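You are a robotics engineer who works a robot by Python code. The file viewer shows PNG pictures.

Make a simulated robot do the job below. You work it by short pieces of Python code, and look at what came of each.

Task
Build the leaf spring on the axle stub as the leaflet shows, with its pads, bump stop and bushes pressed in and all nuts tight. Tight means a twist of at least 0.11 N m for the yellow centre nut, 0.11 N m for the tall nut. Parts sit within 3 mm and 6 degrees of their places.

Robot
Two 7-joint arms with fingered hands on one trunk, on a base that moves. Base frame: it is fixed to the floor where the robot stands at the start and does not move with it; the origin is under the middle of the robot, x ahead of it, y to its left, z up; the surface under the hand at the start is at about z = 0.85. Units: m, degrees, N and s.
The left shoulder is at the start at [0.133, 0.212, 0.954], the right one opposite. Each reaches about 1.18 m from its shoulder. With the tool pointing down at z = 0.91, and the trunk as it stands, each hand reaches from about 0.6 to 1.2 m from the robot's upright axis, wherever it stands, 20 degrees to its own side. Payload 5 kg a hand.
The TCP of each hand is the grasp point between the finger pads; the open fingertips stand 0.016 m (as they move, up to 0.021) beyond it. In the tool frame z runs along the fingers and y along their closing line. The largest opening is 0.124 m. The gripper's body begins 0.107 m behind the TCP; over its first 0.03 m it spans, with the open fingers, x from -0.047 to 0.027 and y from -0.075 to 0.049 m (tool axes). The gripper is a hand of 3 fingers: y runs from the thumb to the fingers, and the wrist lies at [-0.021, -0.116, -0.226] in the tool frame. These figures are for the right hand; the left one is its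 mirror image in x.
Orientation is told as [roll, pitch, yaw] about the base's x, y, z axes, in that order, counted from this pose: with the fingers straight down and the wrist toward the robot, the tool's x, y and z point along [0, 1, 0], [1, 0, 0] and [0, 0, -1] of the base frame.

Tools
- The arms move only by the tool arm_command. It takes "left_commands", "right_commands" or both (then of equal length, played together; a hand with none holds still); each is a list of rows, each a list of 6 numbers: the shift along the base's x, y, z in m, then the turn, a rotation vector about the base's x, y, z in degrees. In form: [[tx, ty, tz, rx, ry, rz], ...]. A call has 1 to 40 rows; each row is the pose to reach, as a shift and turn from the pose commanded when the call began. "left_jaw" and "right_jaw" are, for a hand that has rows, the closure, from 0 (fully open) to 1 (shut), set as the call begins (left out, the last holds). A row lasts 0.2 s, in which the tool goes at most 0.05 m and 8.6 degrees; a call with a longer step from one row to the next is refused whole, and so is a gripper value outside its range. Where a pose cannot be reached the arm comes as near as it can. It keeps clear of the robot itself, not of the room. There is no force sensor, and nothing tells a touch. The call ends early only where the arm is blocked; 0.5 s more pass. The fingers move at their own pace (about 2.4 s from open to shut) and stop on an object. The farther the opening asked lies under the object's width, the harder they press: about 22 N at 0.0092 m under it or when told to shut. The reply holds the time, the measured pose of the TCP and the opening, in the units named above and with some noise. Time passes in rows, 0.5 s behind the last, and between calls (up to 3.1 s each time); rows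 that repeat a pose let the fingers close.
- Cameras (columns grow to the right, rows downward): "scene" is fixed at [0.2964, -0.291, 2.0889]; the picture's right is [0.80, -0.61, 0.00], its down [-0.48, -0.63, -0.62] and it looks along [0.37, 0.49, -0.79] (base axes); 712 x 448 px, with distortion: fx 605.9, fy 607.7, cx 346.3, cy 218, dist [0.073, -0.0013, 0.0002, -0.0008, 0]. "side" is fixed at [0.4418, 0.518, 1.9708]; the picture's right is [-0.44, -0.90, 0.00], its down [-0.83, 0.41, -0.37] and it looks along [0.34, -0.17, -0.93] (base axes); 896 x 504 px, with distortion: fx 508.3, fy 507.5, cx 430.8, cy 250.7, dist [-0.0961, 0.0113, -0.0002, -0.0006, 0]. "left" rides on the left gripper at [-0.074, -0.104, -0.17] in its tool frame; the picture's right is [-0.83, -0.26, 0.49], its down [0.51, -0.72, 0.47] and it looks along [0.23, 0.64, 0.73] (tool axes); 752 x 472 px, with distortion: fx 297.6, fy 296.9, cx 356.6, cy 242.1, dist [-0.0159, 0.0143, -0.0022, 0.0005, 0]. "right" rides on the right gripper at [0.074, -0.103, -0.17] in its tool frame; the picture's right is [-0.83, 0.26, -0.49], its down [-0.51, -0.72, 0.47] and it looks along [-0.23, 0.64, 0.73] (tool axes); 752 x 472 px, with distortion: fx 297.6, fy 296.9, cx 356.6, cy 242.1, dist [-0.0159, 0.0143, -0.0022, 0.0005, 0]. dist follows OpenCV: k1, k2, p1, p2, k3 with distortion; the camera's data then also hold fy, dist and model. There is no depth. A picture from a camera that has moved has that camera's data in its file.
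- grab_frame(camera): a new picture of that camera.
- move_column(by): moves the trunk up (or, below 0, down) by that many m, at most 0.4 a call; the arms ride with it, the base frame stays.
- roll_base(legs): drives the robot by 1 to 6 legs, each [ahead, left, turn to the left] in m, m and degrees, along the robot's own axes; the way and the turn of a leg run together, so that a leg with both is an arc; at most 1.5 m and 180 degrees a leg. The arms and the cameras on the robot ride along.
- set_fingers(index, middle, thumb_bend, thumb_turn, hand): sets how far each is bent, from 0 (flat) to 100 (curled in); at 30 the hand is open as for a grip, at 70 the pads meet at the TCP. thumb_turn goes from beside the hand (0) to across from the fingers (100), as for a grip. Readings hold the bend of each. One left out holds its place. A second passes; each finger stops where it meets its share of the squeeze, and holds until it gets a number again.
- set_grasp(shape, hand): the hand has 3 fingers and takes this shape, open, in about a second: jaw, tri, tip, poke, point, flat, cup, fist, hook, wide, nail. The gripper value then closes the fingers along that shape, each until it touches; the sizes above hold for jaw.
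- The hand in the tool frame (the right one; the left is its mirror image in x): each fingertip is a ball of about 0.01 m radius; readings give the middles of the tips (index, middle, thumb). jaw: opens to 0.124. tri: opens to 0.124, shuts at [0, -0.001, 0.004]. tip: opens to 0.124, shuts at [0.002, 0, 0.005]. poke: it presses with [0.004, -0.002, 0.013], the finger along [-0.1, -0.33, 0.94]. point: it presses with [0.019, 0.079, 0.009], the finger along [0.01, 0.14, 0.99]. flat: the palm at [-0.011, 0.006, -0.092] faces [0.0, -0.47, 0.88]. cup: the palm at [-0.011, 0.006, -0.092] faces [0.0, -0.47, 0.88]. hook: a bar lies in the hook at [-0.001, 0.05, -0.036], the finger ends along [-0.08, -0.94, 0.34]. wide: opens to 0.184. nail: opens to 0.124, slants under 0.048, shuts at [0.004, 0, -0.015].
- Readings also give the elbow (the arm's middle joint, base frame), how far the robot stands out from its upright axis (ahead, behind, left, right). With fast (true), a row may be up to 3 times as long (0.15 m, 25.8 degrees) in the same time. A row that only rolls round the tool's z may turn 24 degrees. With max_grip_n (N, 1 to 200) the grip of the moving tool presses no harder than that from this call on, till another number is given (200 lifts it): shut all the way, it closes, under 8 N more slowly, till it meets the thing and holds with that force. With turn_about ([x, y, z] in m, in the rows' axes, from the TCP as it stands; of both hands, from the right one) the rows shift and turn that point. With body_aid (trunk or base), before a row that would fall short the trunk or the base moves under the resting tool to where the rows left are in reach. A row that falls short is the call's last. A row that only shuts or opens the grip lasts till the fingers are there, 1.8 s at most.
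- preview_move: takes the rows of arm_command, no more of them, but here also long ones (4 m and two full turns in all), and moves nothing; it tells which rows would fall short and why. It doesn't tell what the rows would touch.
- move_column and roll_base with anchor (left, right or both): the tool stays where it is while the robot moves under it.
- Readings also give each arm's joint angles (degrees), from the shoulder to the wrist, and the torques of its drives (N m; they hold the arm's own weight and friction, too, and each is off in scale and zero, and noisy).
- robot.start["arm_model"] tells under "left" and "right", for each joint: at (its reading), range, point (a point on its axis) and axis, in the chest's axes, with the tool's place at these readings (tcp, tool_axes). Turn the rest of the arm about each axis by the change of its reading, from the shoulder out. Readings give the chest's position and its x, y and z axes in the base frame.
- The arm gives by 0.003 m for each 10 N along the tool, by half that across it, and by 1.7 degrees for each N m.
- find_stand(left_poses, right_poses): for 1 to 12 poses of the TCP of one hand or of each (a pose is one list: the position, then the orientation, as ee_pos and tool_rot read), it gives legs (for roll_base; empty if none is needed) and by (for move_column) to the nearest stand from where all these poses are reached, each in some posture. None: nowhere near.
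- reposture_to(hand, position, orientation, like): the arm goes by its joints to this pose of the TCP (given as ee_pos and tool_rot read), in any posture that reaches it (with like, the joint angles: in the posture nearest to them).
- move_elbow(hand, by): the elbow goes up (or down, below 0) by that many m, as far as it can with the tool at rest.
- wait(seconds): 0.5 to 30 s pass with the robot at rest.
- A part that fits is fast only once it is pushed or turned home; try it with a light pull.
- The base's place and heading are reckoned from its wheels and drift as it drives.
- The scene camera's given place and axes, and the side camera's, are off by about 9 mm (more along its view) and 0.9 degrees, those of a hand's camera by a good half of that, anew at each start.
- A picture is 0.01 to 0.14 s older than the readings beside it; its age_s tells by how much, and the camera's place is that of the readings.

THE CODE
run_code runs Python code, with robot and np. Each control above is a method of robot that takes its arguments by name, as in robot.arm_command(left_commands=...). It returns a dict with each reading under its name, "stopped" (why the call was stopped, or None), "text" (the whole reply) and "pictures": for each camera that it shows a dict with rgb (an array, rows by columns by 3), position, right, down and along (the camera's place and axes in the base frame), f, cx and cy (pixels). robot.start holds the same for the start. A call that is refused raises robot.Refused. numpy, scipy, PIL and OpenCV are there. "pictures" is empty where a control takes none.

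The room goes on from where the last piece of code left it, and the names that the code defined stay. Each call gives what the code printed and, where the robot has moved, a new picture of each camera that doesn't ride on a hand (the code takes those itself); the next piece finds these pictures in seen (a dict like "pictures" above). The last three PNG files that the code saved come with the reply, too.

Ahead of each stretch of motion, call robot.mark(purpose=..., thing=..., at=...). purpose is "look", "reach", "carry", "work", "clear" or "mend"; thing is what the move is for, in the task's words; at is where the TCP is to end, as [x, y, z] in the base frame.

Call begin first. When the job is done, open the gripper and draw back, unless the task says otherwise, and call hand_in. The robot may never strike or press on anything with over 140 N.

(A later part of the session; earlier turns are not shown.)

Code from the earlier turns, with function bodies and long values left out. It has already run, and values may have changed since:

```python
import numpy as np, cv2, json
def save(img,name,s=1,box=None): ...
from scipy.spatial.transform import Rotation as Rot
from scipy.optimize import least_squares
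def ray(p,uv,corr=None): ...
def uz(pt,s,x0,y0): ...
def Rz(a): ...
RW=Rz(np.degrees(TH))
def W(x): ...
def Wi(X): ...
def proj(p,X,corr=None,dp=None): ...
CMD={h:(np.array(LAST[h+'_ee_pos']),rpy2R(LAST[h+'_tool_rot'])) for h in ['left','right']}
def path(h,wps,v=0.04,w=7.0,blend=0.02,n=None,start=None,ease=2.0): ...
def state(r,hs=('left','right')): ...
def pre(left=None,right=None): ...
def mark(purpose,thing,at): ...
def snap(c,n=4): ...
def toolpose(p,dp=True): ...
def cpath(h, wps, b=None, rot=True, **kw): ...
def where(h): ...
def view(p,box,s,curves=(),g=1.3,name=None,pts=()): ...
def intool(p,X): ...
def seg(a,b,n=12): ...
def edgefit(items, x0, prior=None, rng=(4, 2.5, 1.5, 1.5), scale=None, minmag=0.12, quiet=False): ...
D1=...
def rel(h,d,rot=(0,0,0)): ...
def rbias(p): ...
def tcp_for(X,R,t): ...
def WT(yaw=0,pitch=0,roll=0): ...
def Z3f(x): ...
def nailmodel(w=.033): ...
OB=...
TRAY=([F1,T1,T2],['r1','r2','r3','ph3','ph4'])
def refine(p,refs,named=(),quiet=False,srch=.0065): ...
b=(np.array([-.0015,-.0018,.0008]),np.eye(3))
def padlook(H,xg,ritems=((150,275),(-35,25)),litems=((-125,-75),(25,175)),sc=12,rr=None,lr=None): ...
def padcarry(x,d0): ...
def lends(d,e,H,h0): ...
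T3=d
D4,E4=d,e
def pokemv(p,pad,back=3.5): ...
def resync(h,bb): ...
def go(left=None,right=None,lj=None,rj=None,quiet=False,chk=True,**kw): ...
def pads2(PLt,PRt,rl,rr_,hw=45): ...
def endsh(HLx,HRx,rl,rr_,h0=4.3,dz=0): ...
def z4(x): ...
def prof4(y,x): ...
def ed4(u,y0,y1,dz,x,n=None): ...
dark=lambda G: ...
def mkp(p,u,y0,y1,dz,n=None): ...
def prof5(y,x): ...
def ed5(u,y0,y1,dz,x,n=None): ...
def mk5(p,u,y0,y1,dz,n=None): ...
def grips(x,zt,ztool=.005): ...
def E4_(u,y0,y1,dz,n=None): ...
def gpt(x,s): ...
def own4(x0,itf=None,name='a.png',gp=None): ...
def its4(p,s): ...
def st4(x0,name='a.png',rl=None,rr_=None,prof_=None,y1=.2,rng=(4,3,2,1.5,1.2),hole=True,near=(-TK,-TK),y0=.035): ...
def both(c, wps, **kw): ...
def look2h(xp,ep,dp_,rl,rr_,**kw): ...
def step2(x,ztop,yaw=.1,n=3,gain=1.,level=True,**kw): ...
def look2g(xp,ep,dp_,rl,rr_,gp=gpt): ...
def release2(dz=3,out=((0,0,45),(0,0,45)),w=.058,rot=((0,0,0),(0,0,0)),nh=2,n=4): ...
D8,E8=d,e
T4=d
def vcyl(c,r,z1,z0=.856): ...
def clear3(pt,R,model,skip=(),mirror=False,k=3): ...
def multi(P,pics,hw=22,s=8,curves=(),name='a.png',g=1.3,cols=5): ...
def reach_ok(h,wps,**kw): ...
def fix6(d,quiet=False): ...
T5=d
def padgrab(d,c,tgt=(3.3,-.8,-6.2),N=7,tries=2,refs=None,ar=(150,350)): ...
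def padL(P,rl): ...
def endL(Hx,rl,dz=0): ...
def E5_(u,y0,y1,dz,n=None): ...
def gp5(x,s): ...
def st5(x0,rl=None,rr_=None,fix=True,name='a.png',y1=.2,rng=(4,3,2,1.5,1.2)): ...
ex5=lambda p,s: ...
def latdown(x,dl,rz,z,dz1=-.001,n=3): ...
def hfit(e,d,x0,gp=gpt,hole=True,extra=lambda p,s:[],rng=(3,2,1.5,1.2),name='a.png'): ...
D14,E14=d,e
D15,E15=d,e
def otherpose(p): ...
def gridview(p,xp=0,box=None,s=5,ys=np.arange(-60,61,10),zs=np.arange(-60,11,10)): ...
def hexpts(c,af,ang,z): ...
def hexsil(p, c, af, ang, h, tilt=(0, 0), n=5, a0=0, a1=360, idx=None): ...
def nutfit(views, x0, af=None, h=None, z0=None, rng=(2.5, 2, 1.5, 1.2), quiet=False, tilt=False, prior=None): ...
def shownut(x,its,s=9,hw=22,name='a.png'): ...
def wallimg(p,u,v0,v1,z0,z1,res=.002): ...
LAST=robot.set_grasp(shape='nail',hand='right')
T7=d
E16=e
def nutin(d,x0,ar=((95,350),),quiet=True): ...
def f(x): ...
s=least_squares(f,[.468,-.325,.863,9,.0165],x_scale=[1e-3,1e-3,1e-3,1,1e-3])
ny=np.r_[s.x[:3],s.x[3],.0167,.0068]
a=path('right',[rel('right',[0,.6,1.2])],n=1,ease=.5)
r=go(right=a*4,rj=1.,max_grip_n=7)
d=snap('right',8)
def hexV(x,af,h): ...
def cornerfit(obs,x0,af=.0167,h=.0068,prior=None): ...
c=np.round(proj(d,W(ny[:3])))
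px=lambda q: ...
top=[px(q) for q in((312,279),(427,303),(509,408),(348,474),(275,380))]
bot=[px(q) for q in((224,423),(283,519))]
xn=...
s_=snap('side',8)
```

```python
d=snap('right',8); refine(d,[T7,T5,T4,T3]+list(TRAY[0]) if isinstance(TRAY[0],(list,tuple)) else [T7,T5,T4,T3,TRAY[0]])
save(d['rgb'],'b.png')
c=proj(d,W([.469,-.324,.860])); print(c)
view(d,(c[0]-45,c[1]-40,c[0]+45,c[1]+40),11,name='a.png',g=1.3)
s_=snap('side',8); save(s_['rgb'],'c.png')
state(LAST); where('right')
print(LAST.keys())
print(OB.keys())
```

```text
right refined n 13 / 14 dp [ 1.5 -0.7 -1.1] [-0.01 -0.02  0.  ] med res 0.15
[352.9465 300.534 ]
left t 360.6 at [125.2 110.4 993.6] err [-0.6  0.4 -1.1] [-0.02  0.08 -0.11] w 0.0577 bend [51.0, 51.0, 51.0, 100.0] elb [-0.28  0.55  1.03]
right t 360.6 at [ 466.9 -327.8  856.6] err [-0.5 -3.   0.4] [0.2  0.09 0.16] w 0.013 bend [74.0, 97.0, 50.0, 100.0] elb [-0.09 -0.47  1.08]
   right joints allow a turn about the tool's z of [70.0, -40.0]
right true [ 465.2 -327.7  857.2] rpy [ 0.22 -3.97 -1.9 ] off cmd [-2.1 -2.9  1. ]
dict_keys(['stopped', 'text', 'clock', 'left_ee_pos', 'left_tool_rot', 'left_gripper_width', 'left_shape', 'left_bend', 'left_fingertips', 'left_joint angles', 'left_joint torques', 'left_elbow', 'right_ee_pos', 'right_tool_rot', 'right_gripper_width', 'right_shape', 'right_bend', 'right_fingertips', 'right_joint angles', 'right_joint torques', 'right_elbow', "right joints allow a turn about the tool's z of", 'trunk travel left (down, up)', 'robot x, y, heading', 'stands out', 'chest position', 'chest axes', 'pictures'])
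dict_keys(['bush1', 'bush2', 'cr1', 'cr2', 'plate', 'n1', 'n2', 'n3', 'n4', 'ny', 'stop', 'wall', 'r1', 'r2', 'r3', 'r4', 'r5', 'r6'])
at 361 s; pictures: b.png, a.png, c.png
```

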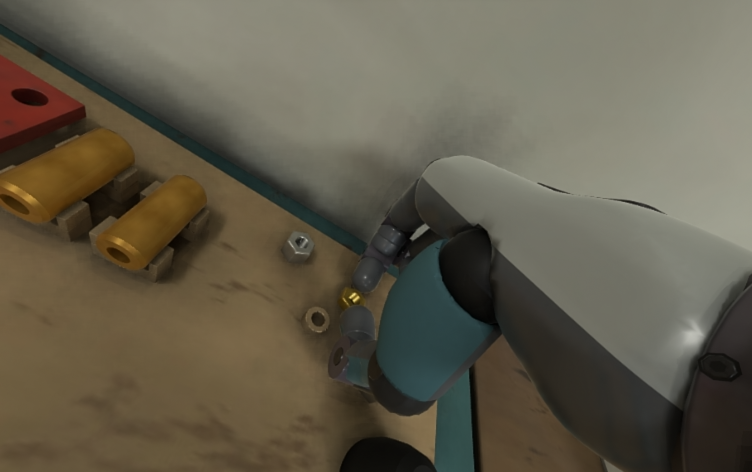

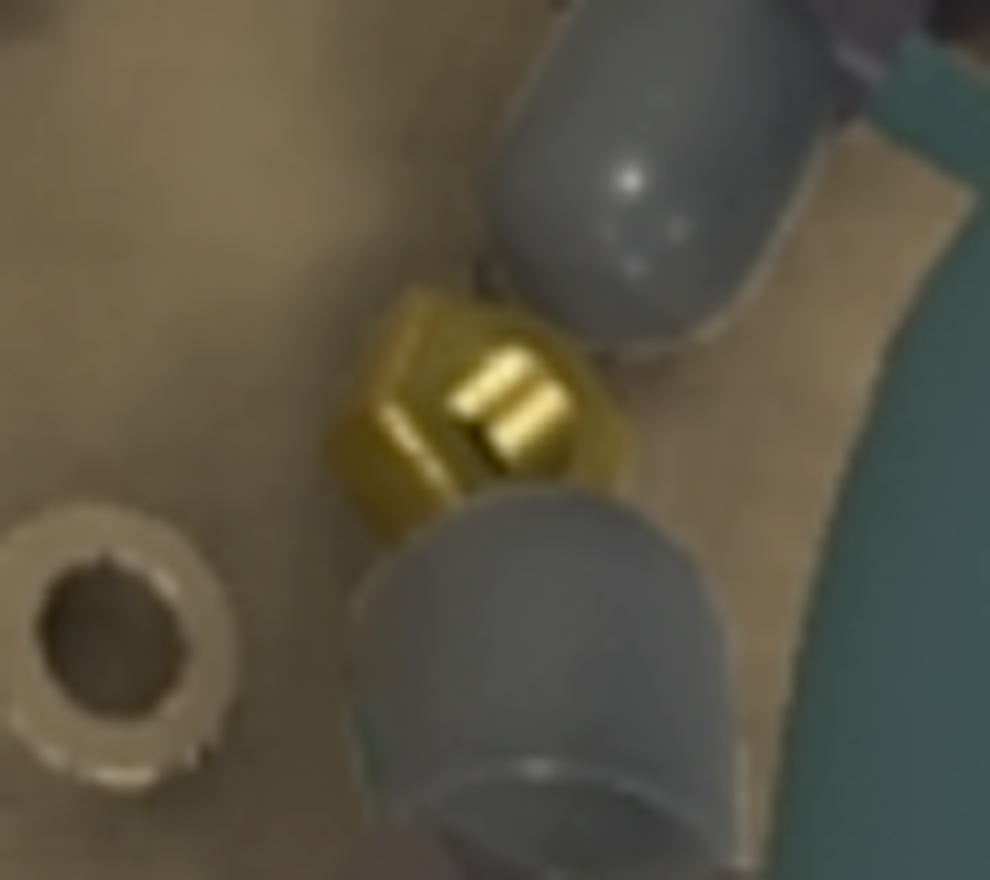

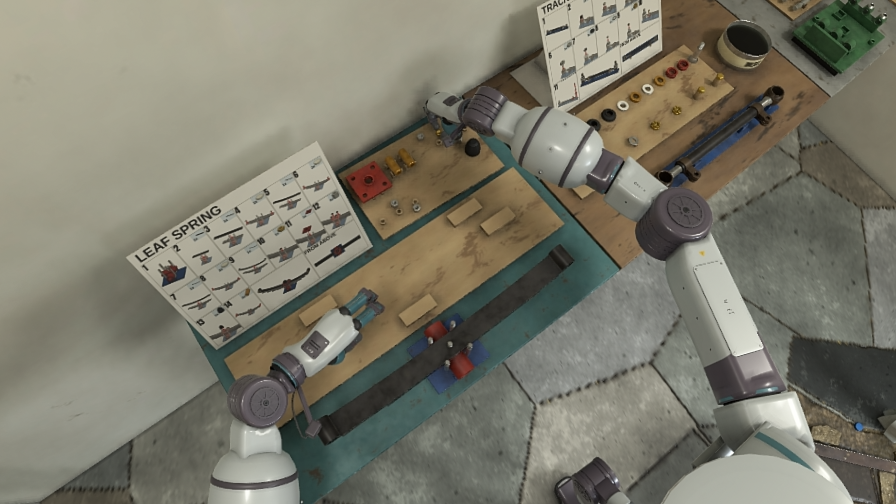

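```python
X0=np.array([.469,-.324,.8628])
a=proj(d,W(X0));b_=proj(d,W(X0-[0,0,.007]));print(a,b_,b_-a,np.degrees(np.arctan2(*(b_-a)[::-1])))
x0_,y0_=int(round(c[0]-45)),int(round(c[1]-40))
print(x0_,y0_, intool(d,W(X0))*1000)
print(ny)
def hexcurves(x,af=.0167,h=.0068,rb=.004):
    V=hexV(x,af,h);o=[]
    o.append(np.vstack([seg(V[i],V[(i+1)%6],12) for i in range(6)]))
    o.append(np.vstack([seg(V[6+i],V[6+(i+1)%6],6) for i in range(6)]+[seg(V[i],V[6+i],5) for i in range(6)]))
    t=np.linspace(0,2*np.pi,30);Q=Rot.from_rotvec(np.radians([x[4],x[5],0])).as_matrix()
    o.append(W(x[:3]+np.c_[rb*np.cos(t),rb*np.sin(t),0*t]@Q.T))
    return o
top=[uz(q,11,x0_,y0_) for q in [(420,288),(378,400),(642,435)]]
bot=[uz(q,11,x0_,y0_) for q in [(325,445),(385,555)]]
for tv in (0,10,20):
  for ang in (0,15,30,45):
    xx=cornerfit([(d,top,bot)],np.r_[X0,ang,0,tv],prior=lambda x:[(x[2]-.863)/.002])
```

```text
[355.08   298.9556] [349.8216 302.8454] [-5.2584  3.8898] 143.50898130912717
308 261 [ 4.4877  2.4718 -6.545 ]
[ 0.469  -0.3241  0.8628 11.5897  0.0167  0.0068]
[ 471.5 -324.5  859.    20.8    0.1   -2. ] res 1.63
[ 471.5 -324.5  859.    20.8    0.1   -2. ] res 1.63
[ 471.5 -324.5  859.    20.8    0.1   -2. ] res 1.63
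[ 463.1 -320.5  871.6   33.5   -8.6   32.5] res 4.26
[ 471.5 -324.5  859.    20.8    0.1   -2. ] res 1.63
[ 471.5 -324.5  859.    20.8    0.1   -2. ] res 1.63
[ 471.5 -324.5  859.    20.8    0.1   -2. ] res 1.63
[ 463.1 -320.5  871.6   33.5   -8.6   32.5] res 4.26
[ 471.5 -324.5  859.    20.8    0.1   -2. ] res 1.63
[ 471.5 -324.5  859.    20.8    0.1   -2. ] res 1.63
[ 468.6 -323.7  864.    26.2   -7.4   20.1] res 6.11
[ 463.1 -320.5  871.6   33.5   -8.6   32.5] res 4.26
at 361 s; pictures: none, as the robot has not moved
```

```python
ims=[]
for xx in [np.r_[X0,11.6,0,0],np.r_[.4715,-.3245,.859,20.8,0,0],np.r_[.4690,-.3230,.8628,20.8,0,0],np.r_[.4686,-.3237,.864,26.2,-7.4,20.1]]:
    Q=Rot.from_rotvec(np.radians([xx[4],xx[5],0])).as_matrix()
    a=proj(d,W(xx[:3]));b_=proj(d,W(xx[:3]-Q@[0,0,.007]));print(np.round(b_-a,2),np.degrees(np.arctan2(*(b_-a)[::-1])))
    ims.append(view(d,(335,283,375,318),14,hexcurves(xx),g=1.4))
save(np.vstack([np.hstack(ims[:2]),np.hstack(ims[2:])]),'a.png')
view(d,(335,283,375,318),24,g=1.6,name='b.png');
```

```text
[-5.26  3.89] 143.50898130912717
[-5.11  3.82] 143.22858851497423
[-5.24  3.91] 143.24787604169794
[-4.62  7.19] 122.71727769887427
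at 361 s; pictures: a.png, b.png
```

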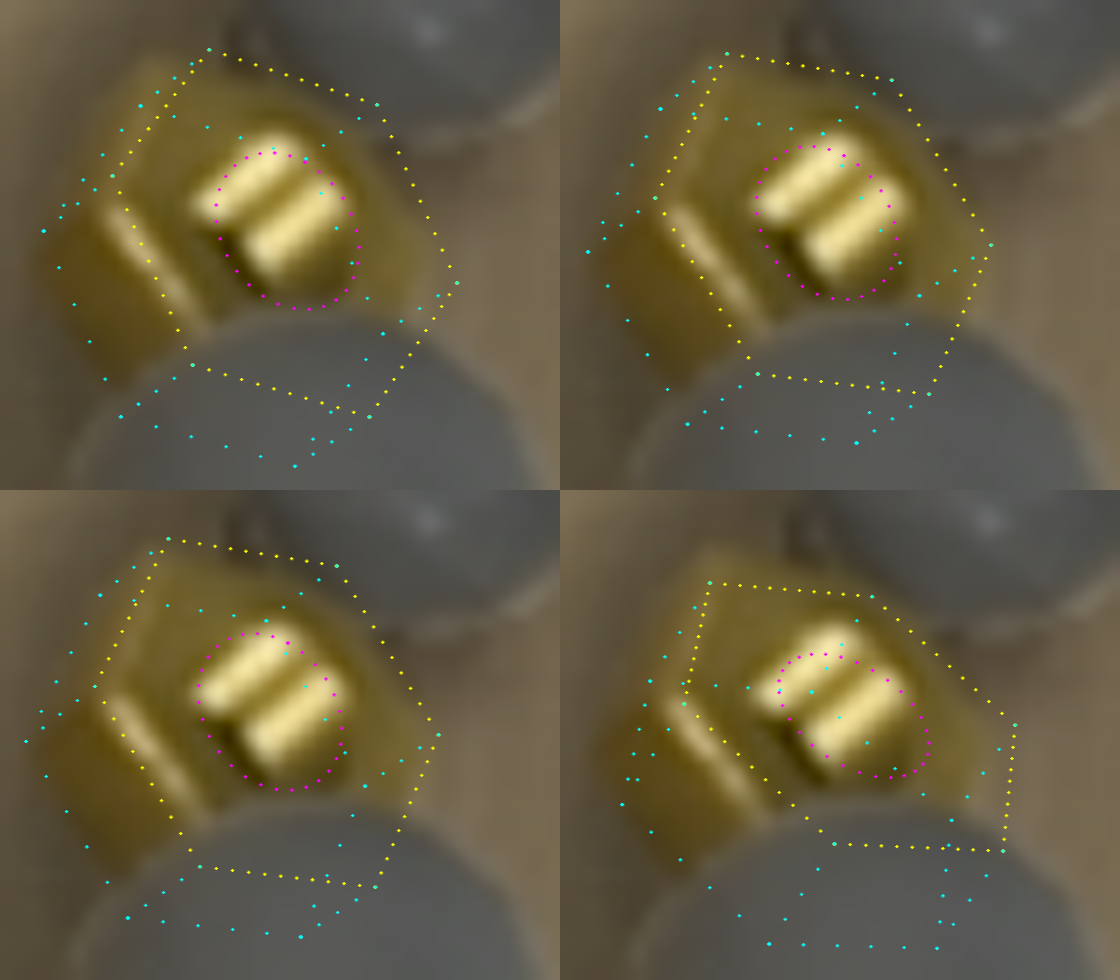

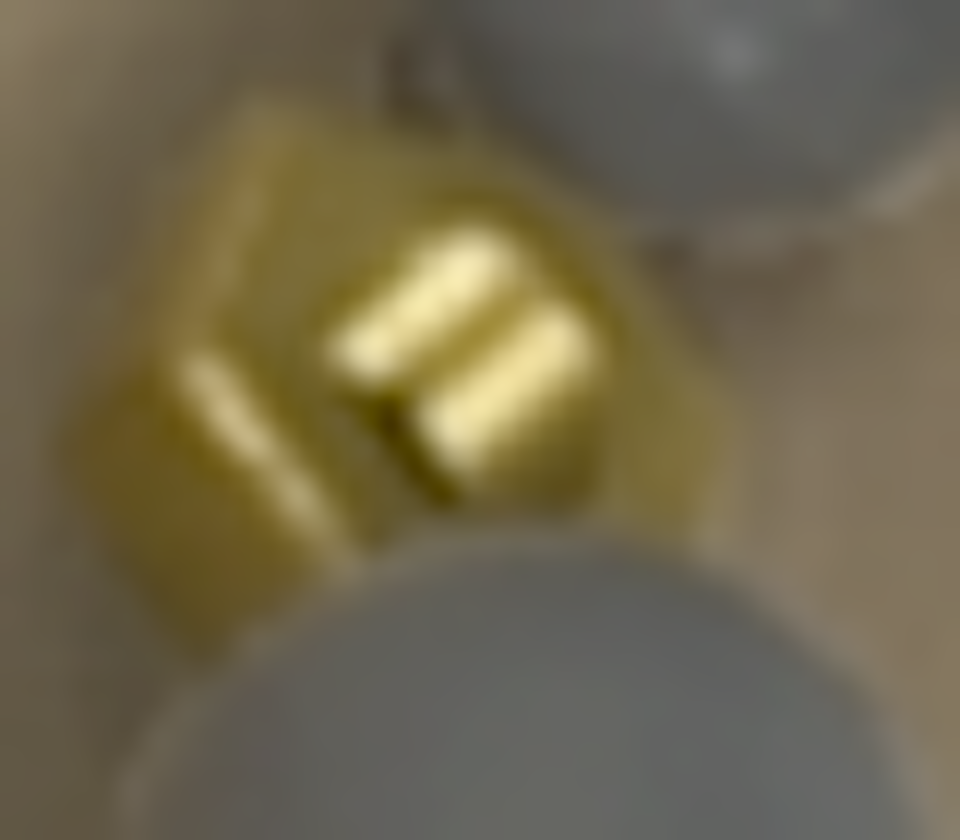

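```python
mark('carry','yellow centre nut',[.0,-.004,.975])
x=path('right',[rel('right',[0,0,24])],n=4,ease=1)
x+=path('right',[rel('right',[-8,0,55])],n=3,ease=1,start=x[-1])
r=go(right=x)
d=snap('right',8)
pos,R=toolpose(d); c=proj(d,pos+R@np.array([.0045,.0025,-.004]))
view(d,(335,283,375,318),24,g=1.5,name='a.png'); save(d['rgb'],'b.png')
```

```text
right t 362.4 at [ 455.6 -328.   910. ] err [-3.7 -3.2 -1.2] [0.2  0.09 0.16] w 0.0107 bend [73.0, 97.0, 50.0, 100.0] elb [-0.1  -0.49  1.11]
   right joints allow a turn about the tool's z of [70.0, -50.0]
at 362 s; pictures: scene, side, a.png, b.png
```

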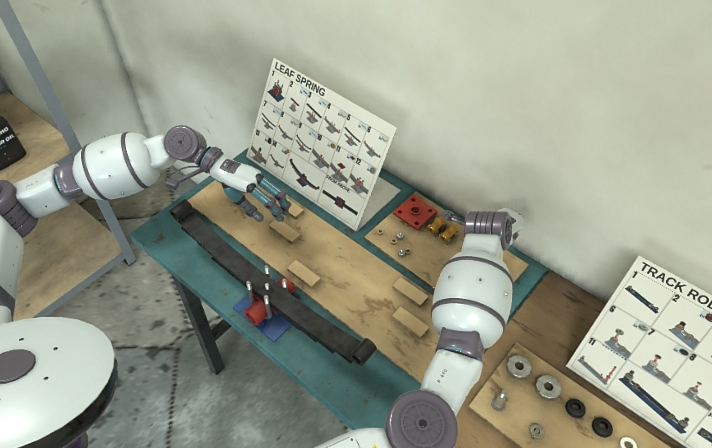

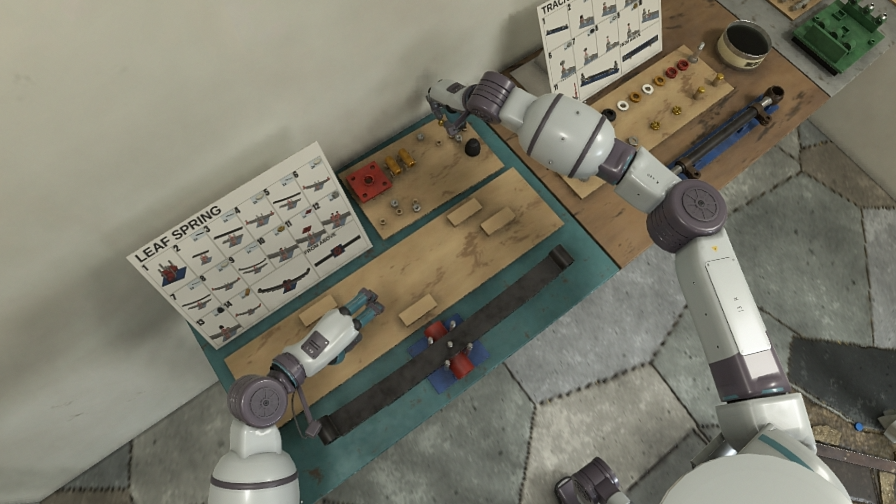

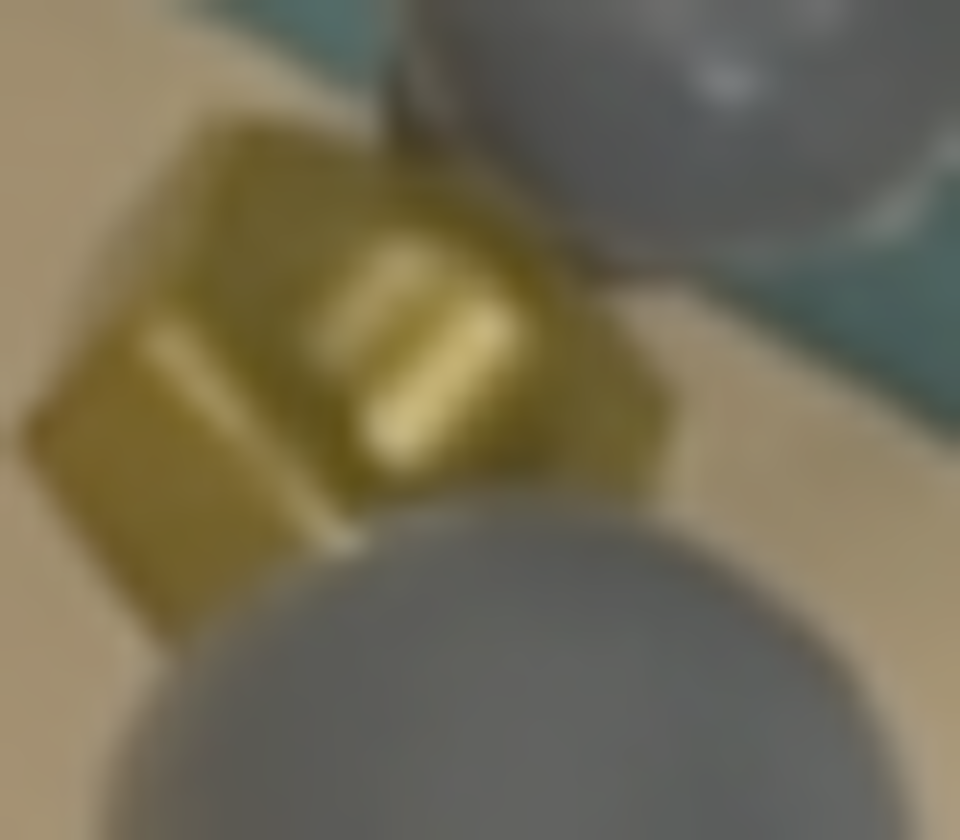

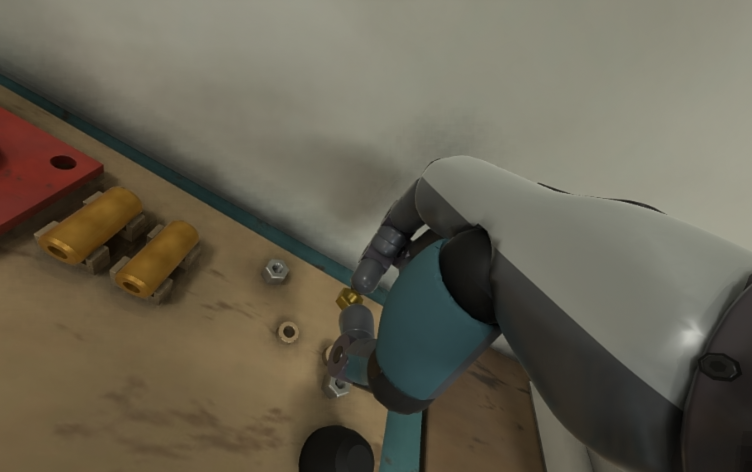

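```python
dN1=d
top=[uz(q,24,335,283) for q in [(213,112),(132,312),(682,402),(485,185)]]
bot=[uz(q,24,335,283) for q in [(15,437),(178,655)]]
X1=Wi(pos+R@np.array([.0045,.0025,-.005]))
for tv in (0,15):
  for ang in (10,25):
    xx=cornerfit([(d,top,bot)],np.r_[X1,ang,0,tv],af=.0164,prior=lambda x:[(x[2]-X1[2])/.001])
print(intool(d,W(xx[:3]))*1000)
view(d,(335,283,375,318),24,hexcurves(xx,af=.0164),g=1.5,name='a.png');
```

```text
[ 460.8 -323.4  914.3   16.3   -4.1   18.9] res 1.56
[ 460.8 -323.4  914.3   16.3   -4.1   18.9] res 1.56
[ 460.8 -323.4  914.3   16.3   -4.1   18.9] res 1.56
[ 460.8 -323.4  914.3   16.3   -4.1   18.9] res 1.56
[ 6.0778  4.4805 -3.1878]
at 362 s; pictures: a.png
```

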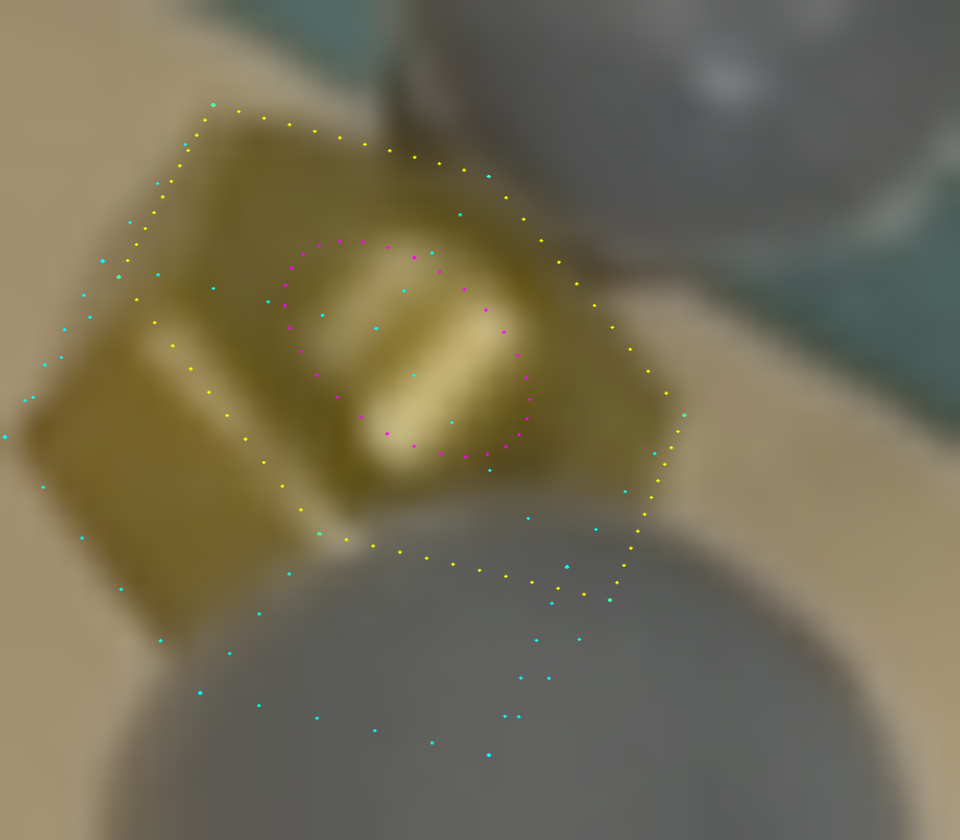

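```python
Rn=WT(17,-14)
tn=np.array([.0055,.004,-.004])
hov=tcp_for([.00155,-.0043,.973],Rn,tn); print(hov)
wps=[([.40,-.30,.965],WT(0,-6)),([.07,-.06,1.01],WT(15,-13)),(hov+[0,0,.02],Rn),(hov,Rn)]
x=cpath('right',wps,b=b,v=.035,blend=.03)
print(len(x)); pre(right=x)
```

```text
[ 0.0004 -0.0104  0.9682]
20
['every row is in reach']
at 362 s; pictures: scene, side
```

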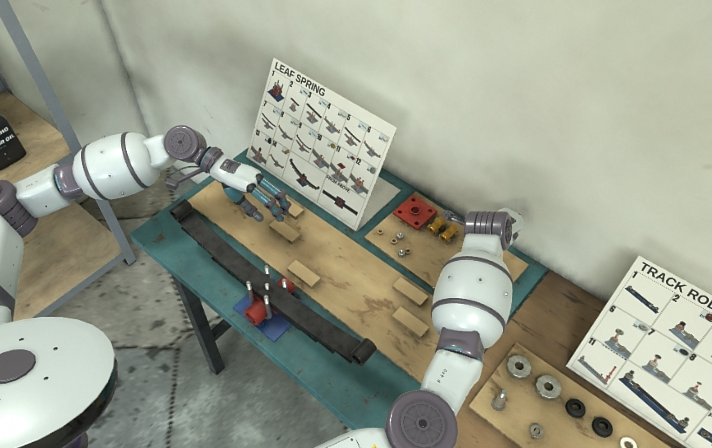

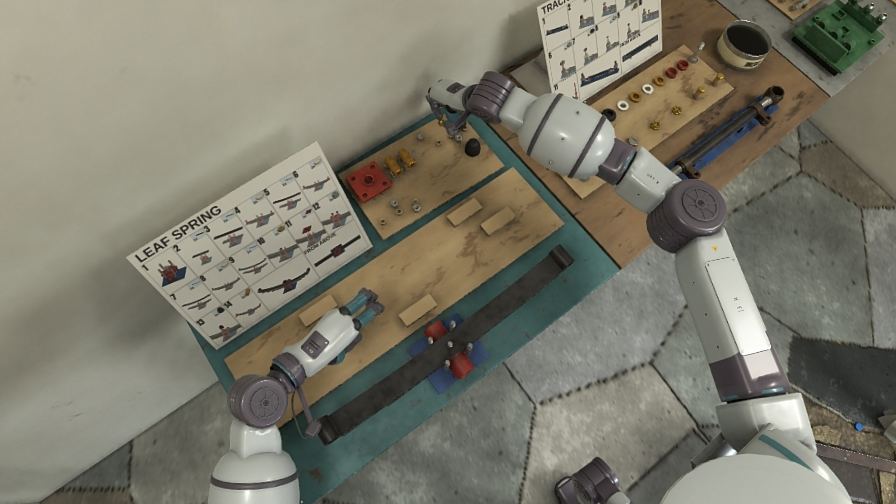

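```python
r=go(right=x)
def both_snap(n=8):
    d=snap('right',n); refine(d,[D15,D14,D8,D1],named=())
    e=snap('left',n); refine(e,[E16,E15,E14,E8,E4],named=['uNL','uFL'])
    return d,e
d,e=both_snap()
save(d['rgb'],'b.png');save(e['rgb'],'c.png')
pos,R=toolpose(d);X1=Wi(pos+R@tn);print(X1, rbias(d)[0]*1000)
multi(X1-[0,0,.01],[e,d],hw=42,s=8,g=1.4);
```

```text
right t 366.9 at [ -0.2  -8.9 967. ] err [-2.1 -0.2 -0.4] [-0.06  0.19 -0.26] w 0.0105 bend [74.0, 98.0, 50.0, 100.0] elb [-0.12 -0.52  1.15]
   right joints allow a turn about the tool's z of [80.0, -250.0]
right refined n 12 / 13 dp [-1.   0.  -0.7] [-0.05  0.04 -0.02] med res 0.13
left refined n 58 / 59 dp [-0.7  2.3 -0.6] [ 0.05  0.02 -0.05] med res 0.08
[-0.0001 -0.0046  0.9719] [-3.1824 -2.1394 -0.2595]
at 367 s; pictures: scene, side, b.png, c.png, a.png
```

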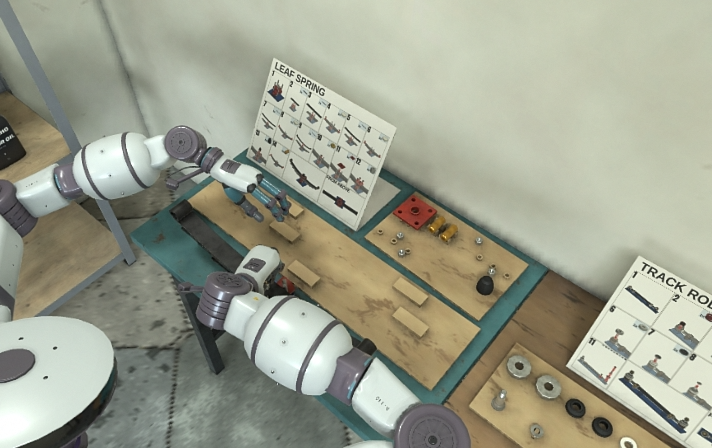

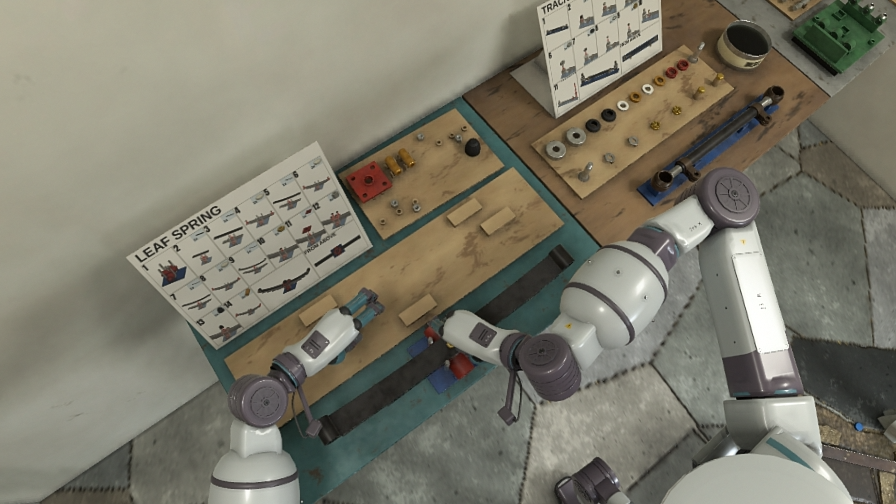

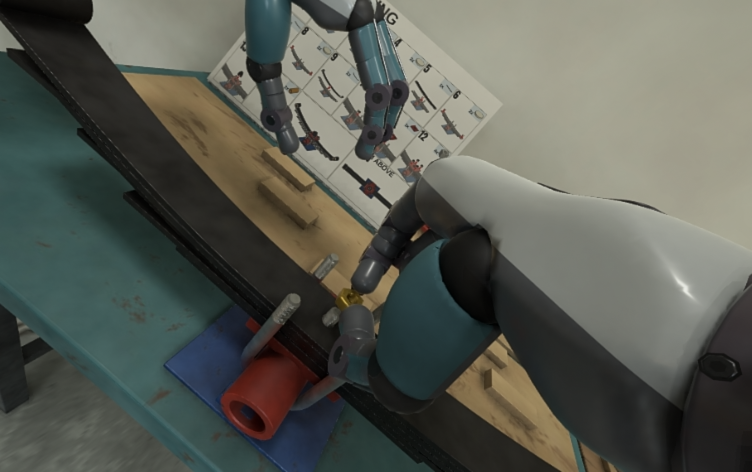

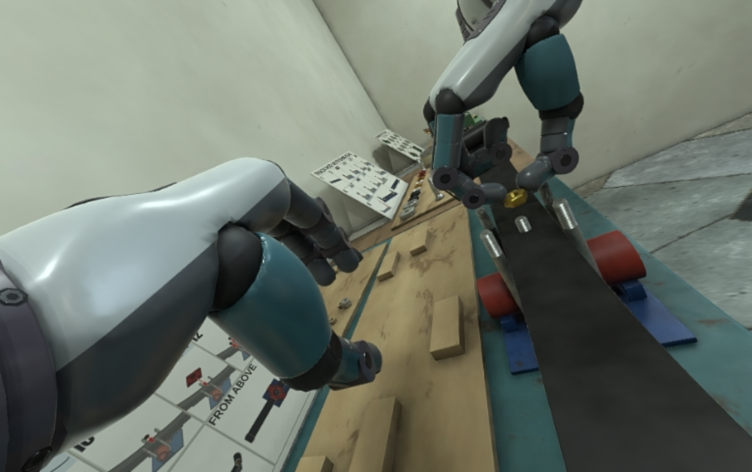

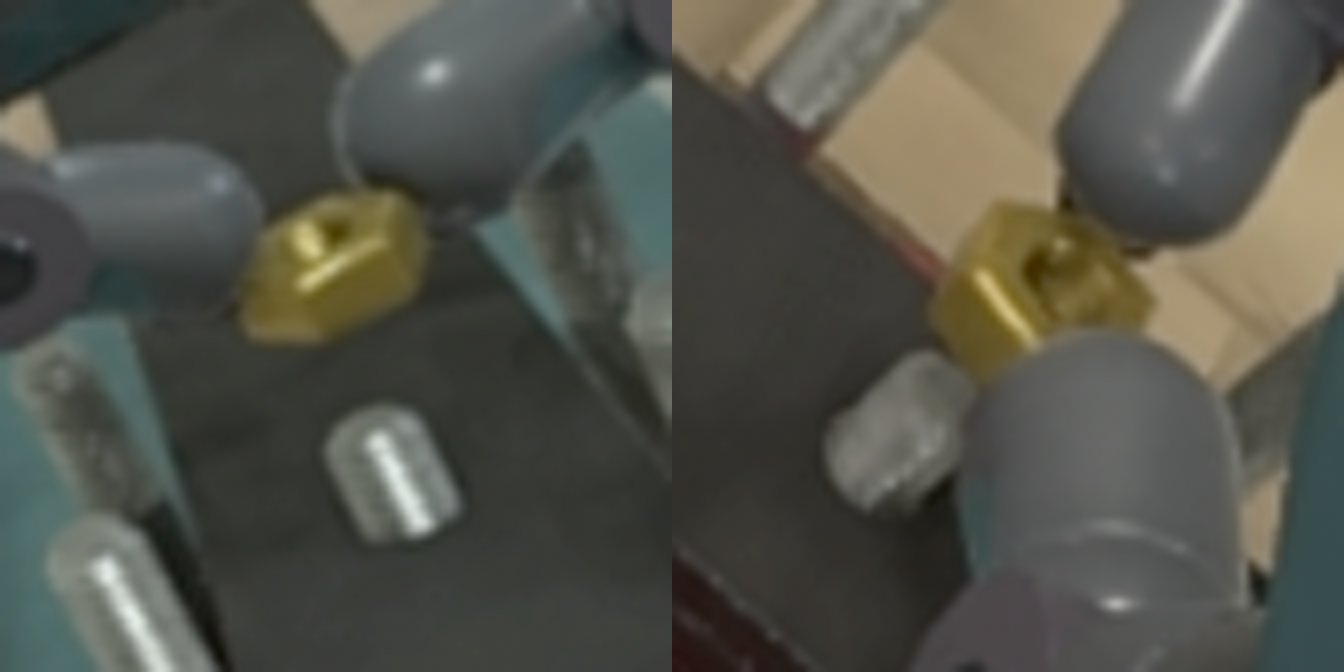

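```python
D17,E17=d,e
for ang in (20,35,50):
    xn,its=nutfit([(e,(0,200),(230,330)),(d,(110,260),(330,380))],np.r_[X1,ang,.0165,.0068,0,3],tilt=True,af=.0165,h=.007)
xn,its=nutfit([(e,(0,200),(230,330)),(d,(110,260),(330,380))],np.r_[X1,35,.0165,.0068,0,3],tilt=True,af=.0165,h=.007)
x6=np.r_[xn[:4],xn[6:8]]
multi(X1-[0,0,.003],[e,d],hw=20,s=16,g=1.4,curves=hexcurves(x6,xn[4],xn[5]));
multi(X1-[0,0,.003],[e,d],hw=20,s=16,g=1.4,name='b.png');
```

```text
nut [ -2.   -4.5 972.6] ang 36.8 af,h [16.5  7. ] [ 2.4 -1.2]
nut [ -2.   -4.5 972.5] ang 37.2 af,h [16.5  7. ] [ 3.  -2.1]
nut [ -1.9  -4.6 972.4] ang 38.1 af,h [16.5  7. ] [ 3.9 -3.1]
nut [ -2.   -4.5 972.5] ang 37.2 af,h [16.5  7. ] [ 3.  -2.1]
at 367 s; pictures: a.png, b.png
```

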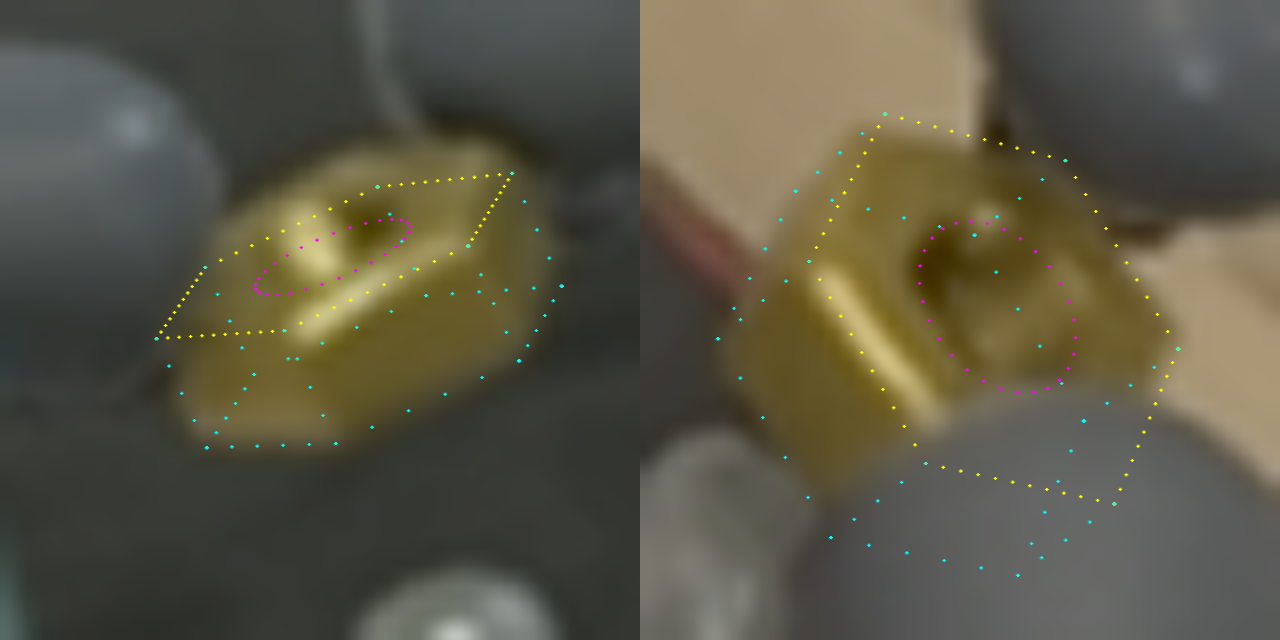

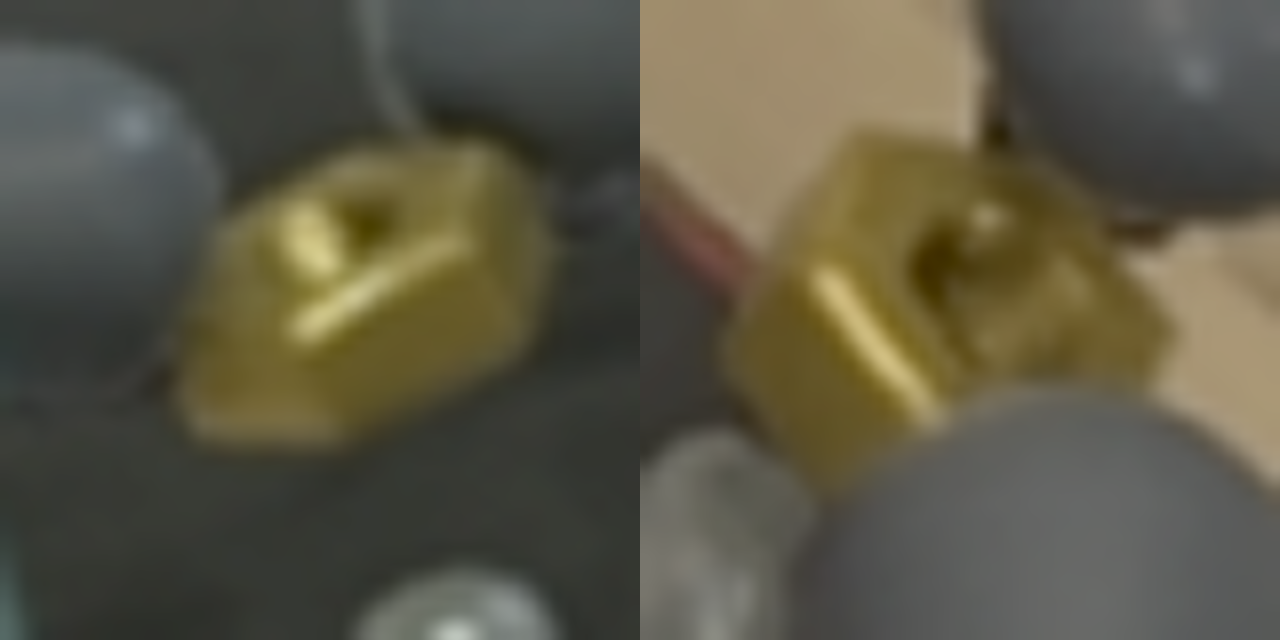

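```python
def org(p,P,hw): c=np.round(proj(p,W(P)));return c[0]-hw,c[1]-hw
oe=org(e,X1-[0,0,.003],20);od=org(d,X1-[0,0,.003],20)
obs=[(e,[uz(q,16,*oe) for q in [(212,235),(355,148),(497,138),(470,245),(300,340),(168,335)]],[uz(q,16,*oe) for q in [(195,445),(345,447),(532,345),(557,235)]]),
     (d,[uz(q,16,*od) for q in [(218,122),(172,268),(298,428),(542,330),(412,158)]],[uz(q,16,*od) for q in [(78,345),(185,503)]])]
for af,h in[(.0165,.007),(.016,.007),(.0155,.007),(.016,.008),(.016,.0075)]:
    x6=cornerfit(obs,np.r_[xn[:4],-8,3],af=af,h=h)
x6=cornerfit(obs,np.r_[xn[:4],-8,3],af=.016,h=.0075)
multi(X1-[0,0,.003],[e,d],hw=20,s=16,g=1.4,curves=hexcurves(x6,.016,.0075));
```

```text
[ -2.2  -3.9 973.5  36.2  -5.    2.9] res 1.57
[ -2.3  -3.8 973.5  36.2  -5.4   2.3] res 1.81
[ -2.3  -3.7 973.5  36.2  -5.8   1.8] res 2.07
[ -2.3  -3.8 973.9  36.3  -5.    2.2] res 2.14
[ -2.3  -3.8 973.7  36.2  -5.2   2.3] res 1.98
[ -2.3  -3.8 973.7  36.2  -5.2   2.3] res 1.98
at 367 s; pictures: a.png
```

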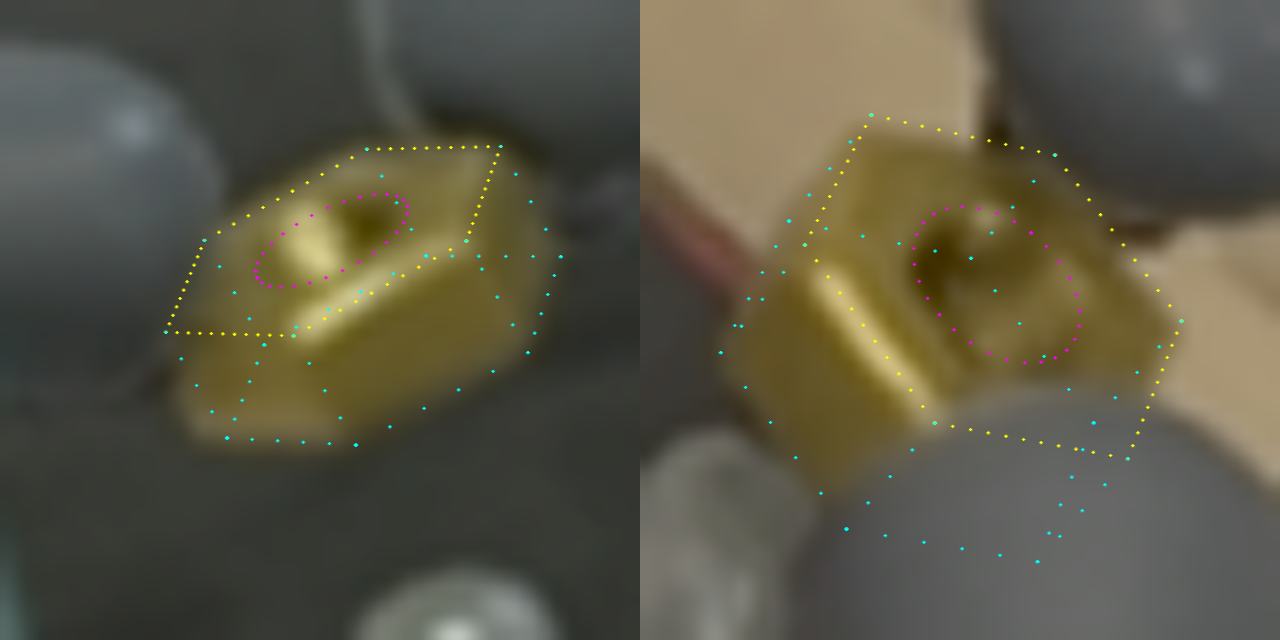

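```python
CBk=np.array([.00155,-.0043])
LEG=dict(uFL=(.0299,.0246),uFR=(.0302,-.0325),uNL=(-.027,.0245),uNR=(-.0268,-.0324))
for k,v in LEG.items(): OB[k]=vcyl(v,.005,.9637)
pos,R=toolpose(d)
tnut=intool(d,W(x6[:3]));print('nut top in tool',tnut*1000)
Qn=Rot.from_rotvec(np.radians([x6[4],x6[5],0])).as_matrix()
Rlev=RW@Qn.T@RW.T@R
def yawR(a,R): return RW@Rz(a)@RW.T@R
for zt in(.9565,.950,.945):
  print(zt)
  for a in range(15,-61,-5):
    Ra=yawR(a,Rlev);pt=tcp_for([*CBk,zt],Ra,tnut)
    print(' ',a,clear3(pt,Ra,nailmodel(.0105),k=2))
def circ(c,r,z,n=24): t=np.linspace(0,2*np.pi,n);return W(np.c_[c[0]+r*np.cos(t),c[1]+r*np.sin(t),z+0*t])
multi([*CBk,.948],[e,d],hw=20,s=16,g=1.4,curves=[circ(CBk,.004,.9504),circ(CBk,.005,.9494),circ(CBk,.005,.938)]);
print(LAST['right_fingertips'])
```

```text
nut top in tool [ 6.9512  2.6135 -6.1681]
0.9565
  15 [('uNR', -9.3), ('uFL', 4.9)]
  10 [('uNR', -8.4), ('uFL', 6.7)]
  5 [('uNR', -5.8), ('uFL', 8.7)]
  0 [('uNR', -2.8), ('uFL', 10.8)]
  -5 [('uNR', 0.3), ('uFL', 13.1)]
  -10 [('uNR', 3.1), ('uFR', 13.8)]
  -15 [('uNR', 5.8), ('uFR', 12.1)]
  -20 [('uNR', 8.5), ('uFR', 10.3)]
  -25 [('uFR', 8.4), ('uNR', 10.8)]
  -30 [('uFR', 6.5), ('uNL', 10.2)]
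  -35 [('uFR', 4.8), ('uNL', 7.4)]
  -40 [('uFR', 3.3), ('uNL', 4.2)]
  -45 [('uNL', 1.1), ('uFR', 2.3)]
  -50 [('uNL', -2.0), ('uFR', 1.7)]
  -55 [('uNL', -5.1), ('uFR', 1.5)]
  -60 [('uNL', -7.8), ('uFR', 1.7)]
0.95
  15 [('uNR', -12.2), ('uFL', 1.4)]
  10 [('uNR', -9.3), ('uFL', 3.6)]
  5 [('uNR', -6.3), ('uFL', 6.0)]
  0 [('uNR', -3.1), ('uFL', 8.4)]
  -5 [('uNR', 0.1), ('uFL', 11.0)]
  -10 [('uNR', 3.1), ('uFR', 12.5)]
  -15 [('uNR', 5.8), ('uFR', 10.4)]
  -20 [('uFR', 8.3), ('uNR', 8.5)]
  -25 [('uFR', 5.8), ('uNR', 10.8)]
  -30 [('uFR', 3.4), ('uNL', 10.2)]
  -35 [('uFR', 1.2), ('uNL', 7.0)]
  -40 [('uFR', -0.7), ('uNL', 3.4)]
  -45 [('uFR', -2.3), ('uNL', -0.1)]
  -50 [('uNL', -3.6), ('uFR', -3.3)]
  -55 [('uNL', -6.9), ('uFR', -3.7)]
  -60 [('uNL', -9.9), ('uFR', -3.3)]
0.945
  15 [('uNR', -12.2), ('uFL', 0.5)]
  10 [('uNR', -9.3), ('uFL', 2.9)]
  5 [('uNR', -6.3), ('uFL', 5.4)]
  0 [('uNR', -3.1), ('uFL', 8.0)]
  -5 [('uNR', 0.1), ('uFR', 10.0)]
  -10 [('uNR', 3.1), ('uFR', 10.2)]
  -15 [('uNR', 5.8), ('uFR', 10.2)]
  -20 [('uFR', 7.8), ('uNR', 8.5)]
  -25 [('uFR', 5.3), ('uNR', 10.8)]
  -30 [('uFR', 2.8), ('uNL', 10.2)]
  -35 [('uFR', 0.4), ('uNL', 7.0)]
  -40 [('uFR', -1.8), ('uNL', 3.4)]
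  -45 [('uFR', -3.5), ('uNL', -0.1)]
  -50 [('uFR', -4.7), ('uNL', -3.6)]
  -55 [('uNL', -6.9), ('uFR', -5.1)]
  -60 [('uNL', -9.9), ('uFR', -4.7)]
[[0.0045, 0.0147, -0.0141], [-0.0132, -0.0038, -0.0647], [0.0034, -0.0172, -0.016]]
at 367 s; pictures: a.png
```

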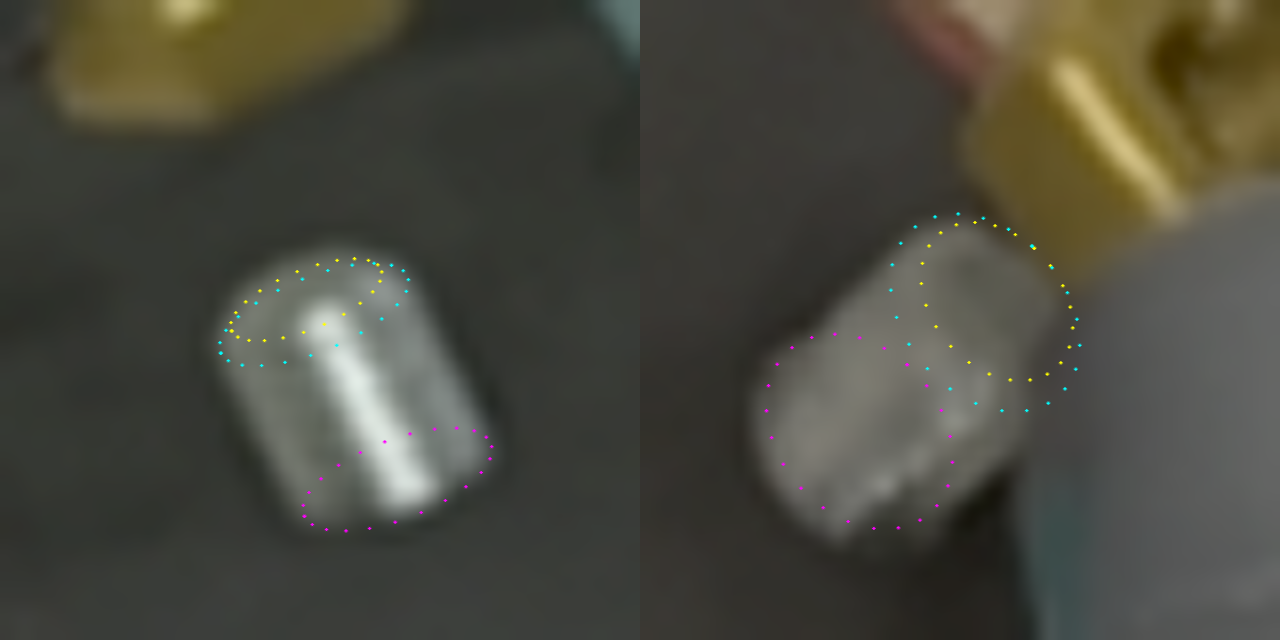

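```python
def cylsil(p,c,r,z0,z1,side,n=8):
    t,_=ray(p,np.array([p['cx'],p['cy']]));tk=Wi(t);dv=np.array(c[:2])-tk[:2];L=np.linalg.norm(dv);dv/=L;nv=np.array([-dv[1],dv[0]])*side
    q=np.array(c[:2])+nv*r*np.sqrt(1-(r/L)**2)-dv*r*r/L
    return seg(W([*q,z0]),W([*q,z1]),n)
def cylarc(p,c,r,z,a0,a1,n=10):
    t,_=ray(p,np.array([p['cx'],p['cy']]));tk=Wi(t);dv=np.array(c[:2])-tk[:2];an=np.arctan2(dv[1],dv[0])+np.radians(np.linspace(a0,a1,n))
    return W(np.c_[c[0]+r*np.cos(an),c[1]+r*np.sin(an),z+0*an])
its=[(e,lambda x:cylsil(e,x,x[3],.940,.948,1)),(e,lambda x:cylsil(e,x,x[3],.940,.948,-1)),(e,lambda x:cylarc(e,x,x[3]-.001,x[2],-50,50)),(e,lambda x:cylarc(e,x,x[3],x[4],130,230)),
     (d,lambda x:cylsil(d,x,x[3],.940,.948,1)),(d,lambda x:cylsil(d,x,x[3],.939,.944,-1)),(d,lambda x:cylarc(d,x,x[3],x[4],110,200))]
xb=edgefit(its,[*CBk,.9504,.005,.938],rng=(2,1.5,1.2),scale=[1e-3]*5,minmag=.05)
multi([*CBk,.948],[e,d],hw=20,s=16,g=1.4,curves=lambda p:[i[1](xb) for i in its if i[0] is p]);
```

```text
fit [  1.66  -4.72 950.71   5.18 938.42] sd [0.07 0.07 0.14 0.05 0.14] rms [(0.05, 8), (0.03, 8), (0.1, 10), (0.09, 10), (0.07, 8), (0.09, 8), (0.87, 2)]
at 367 s; pictures: a.png
```

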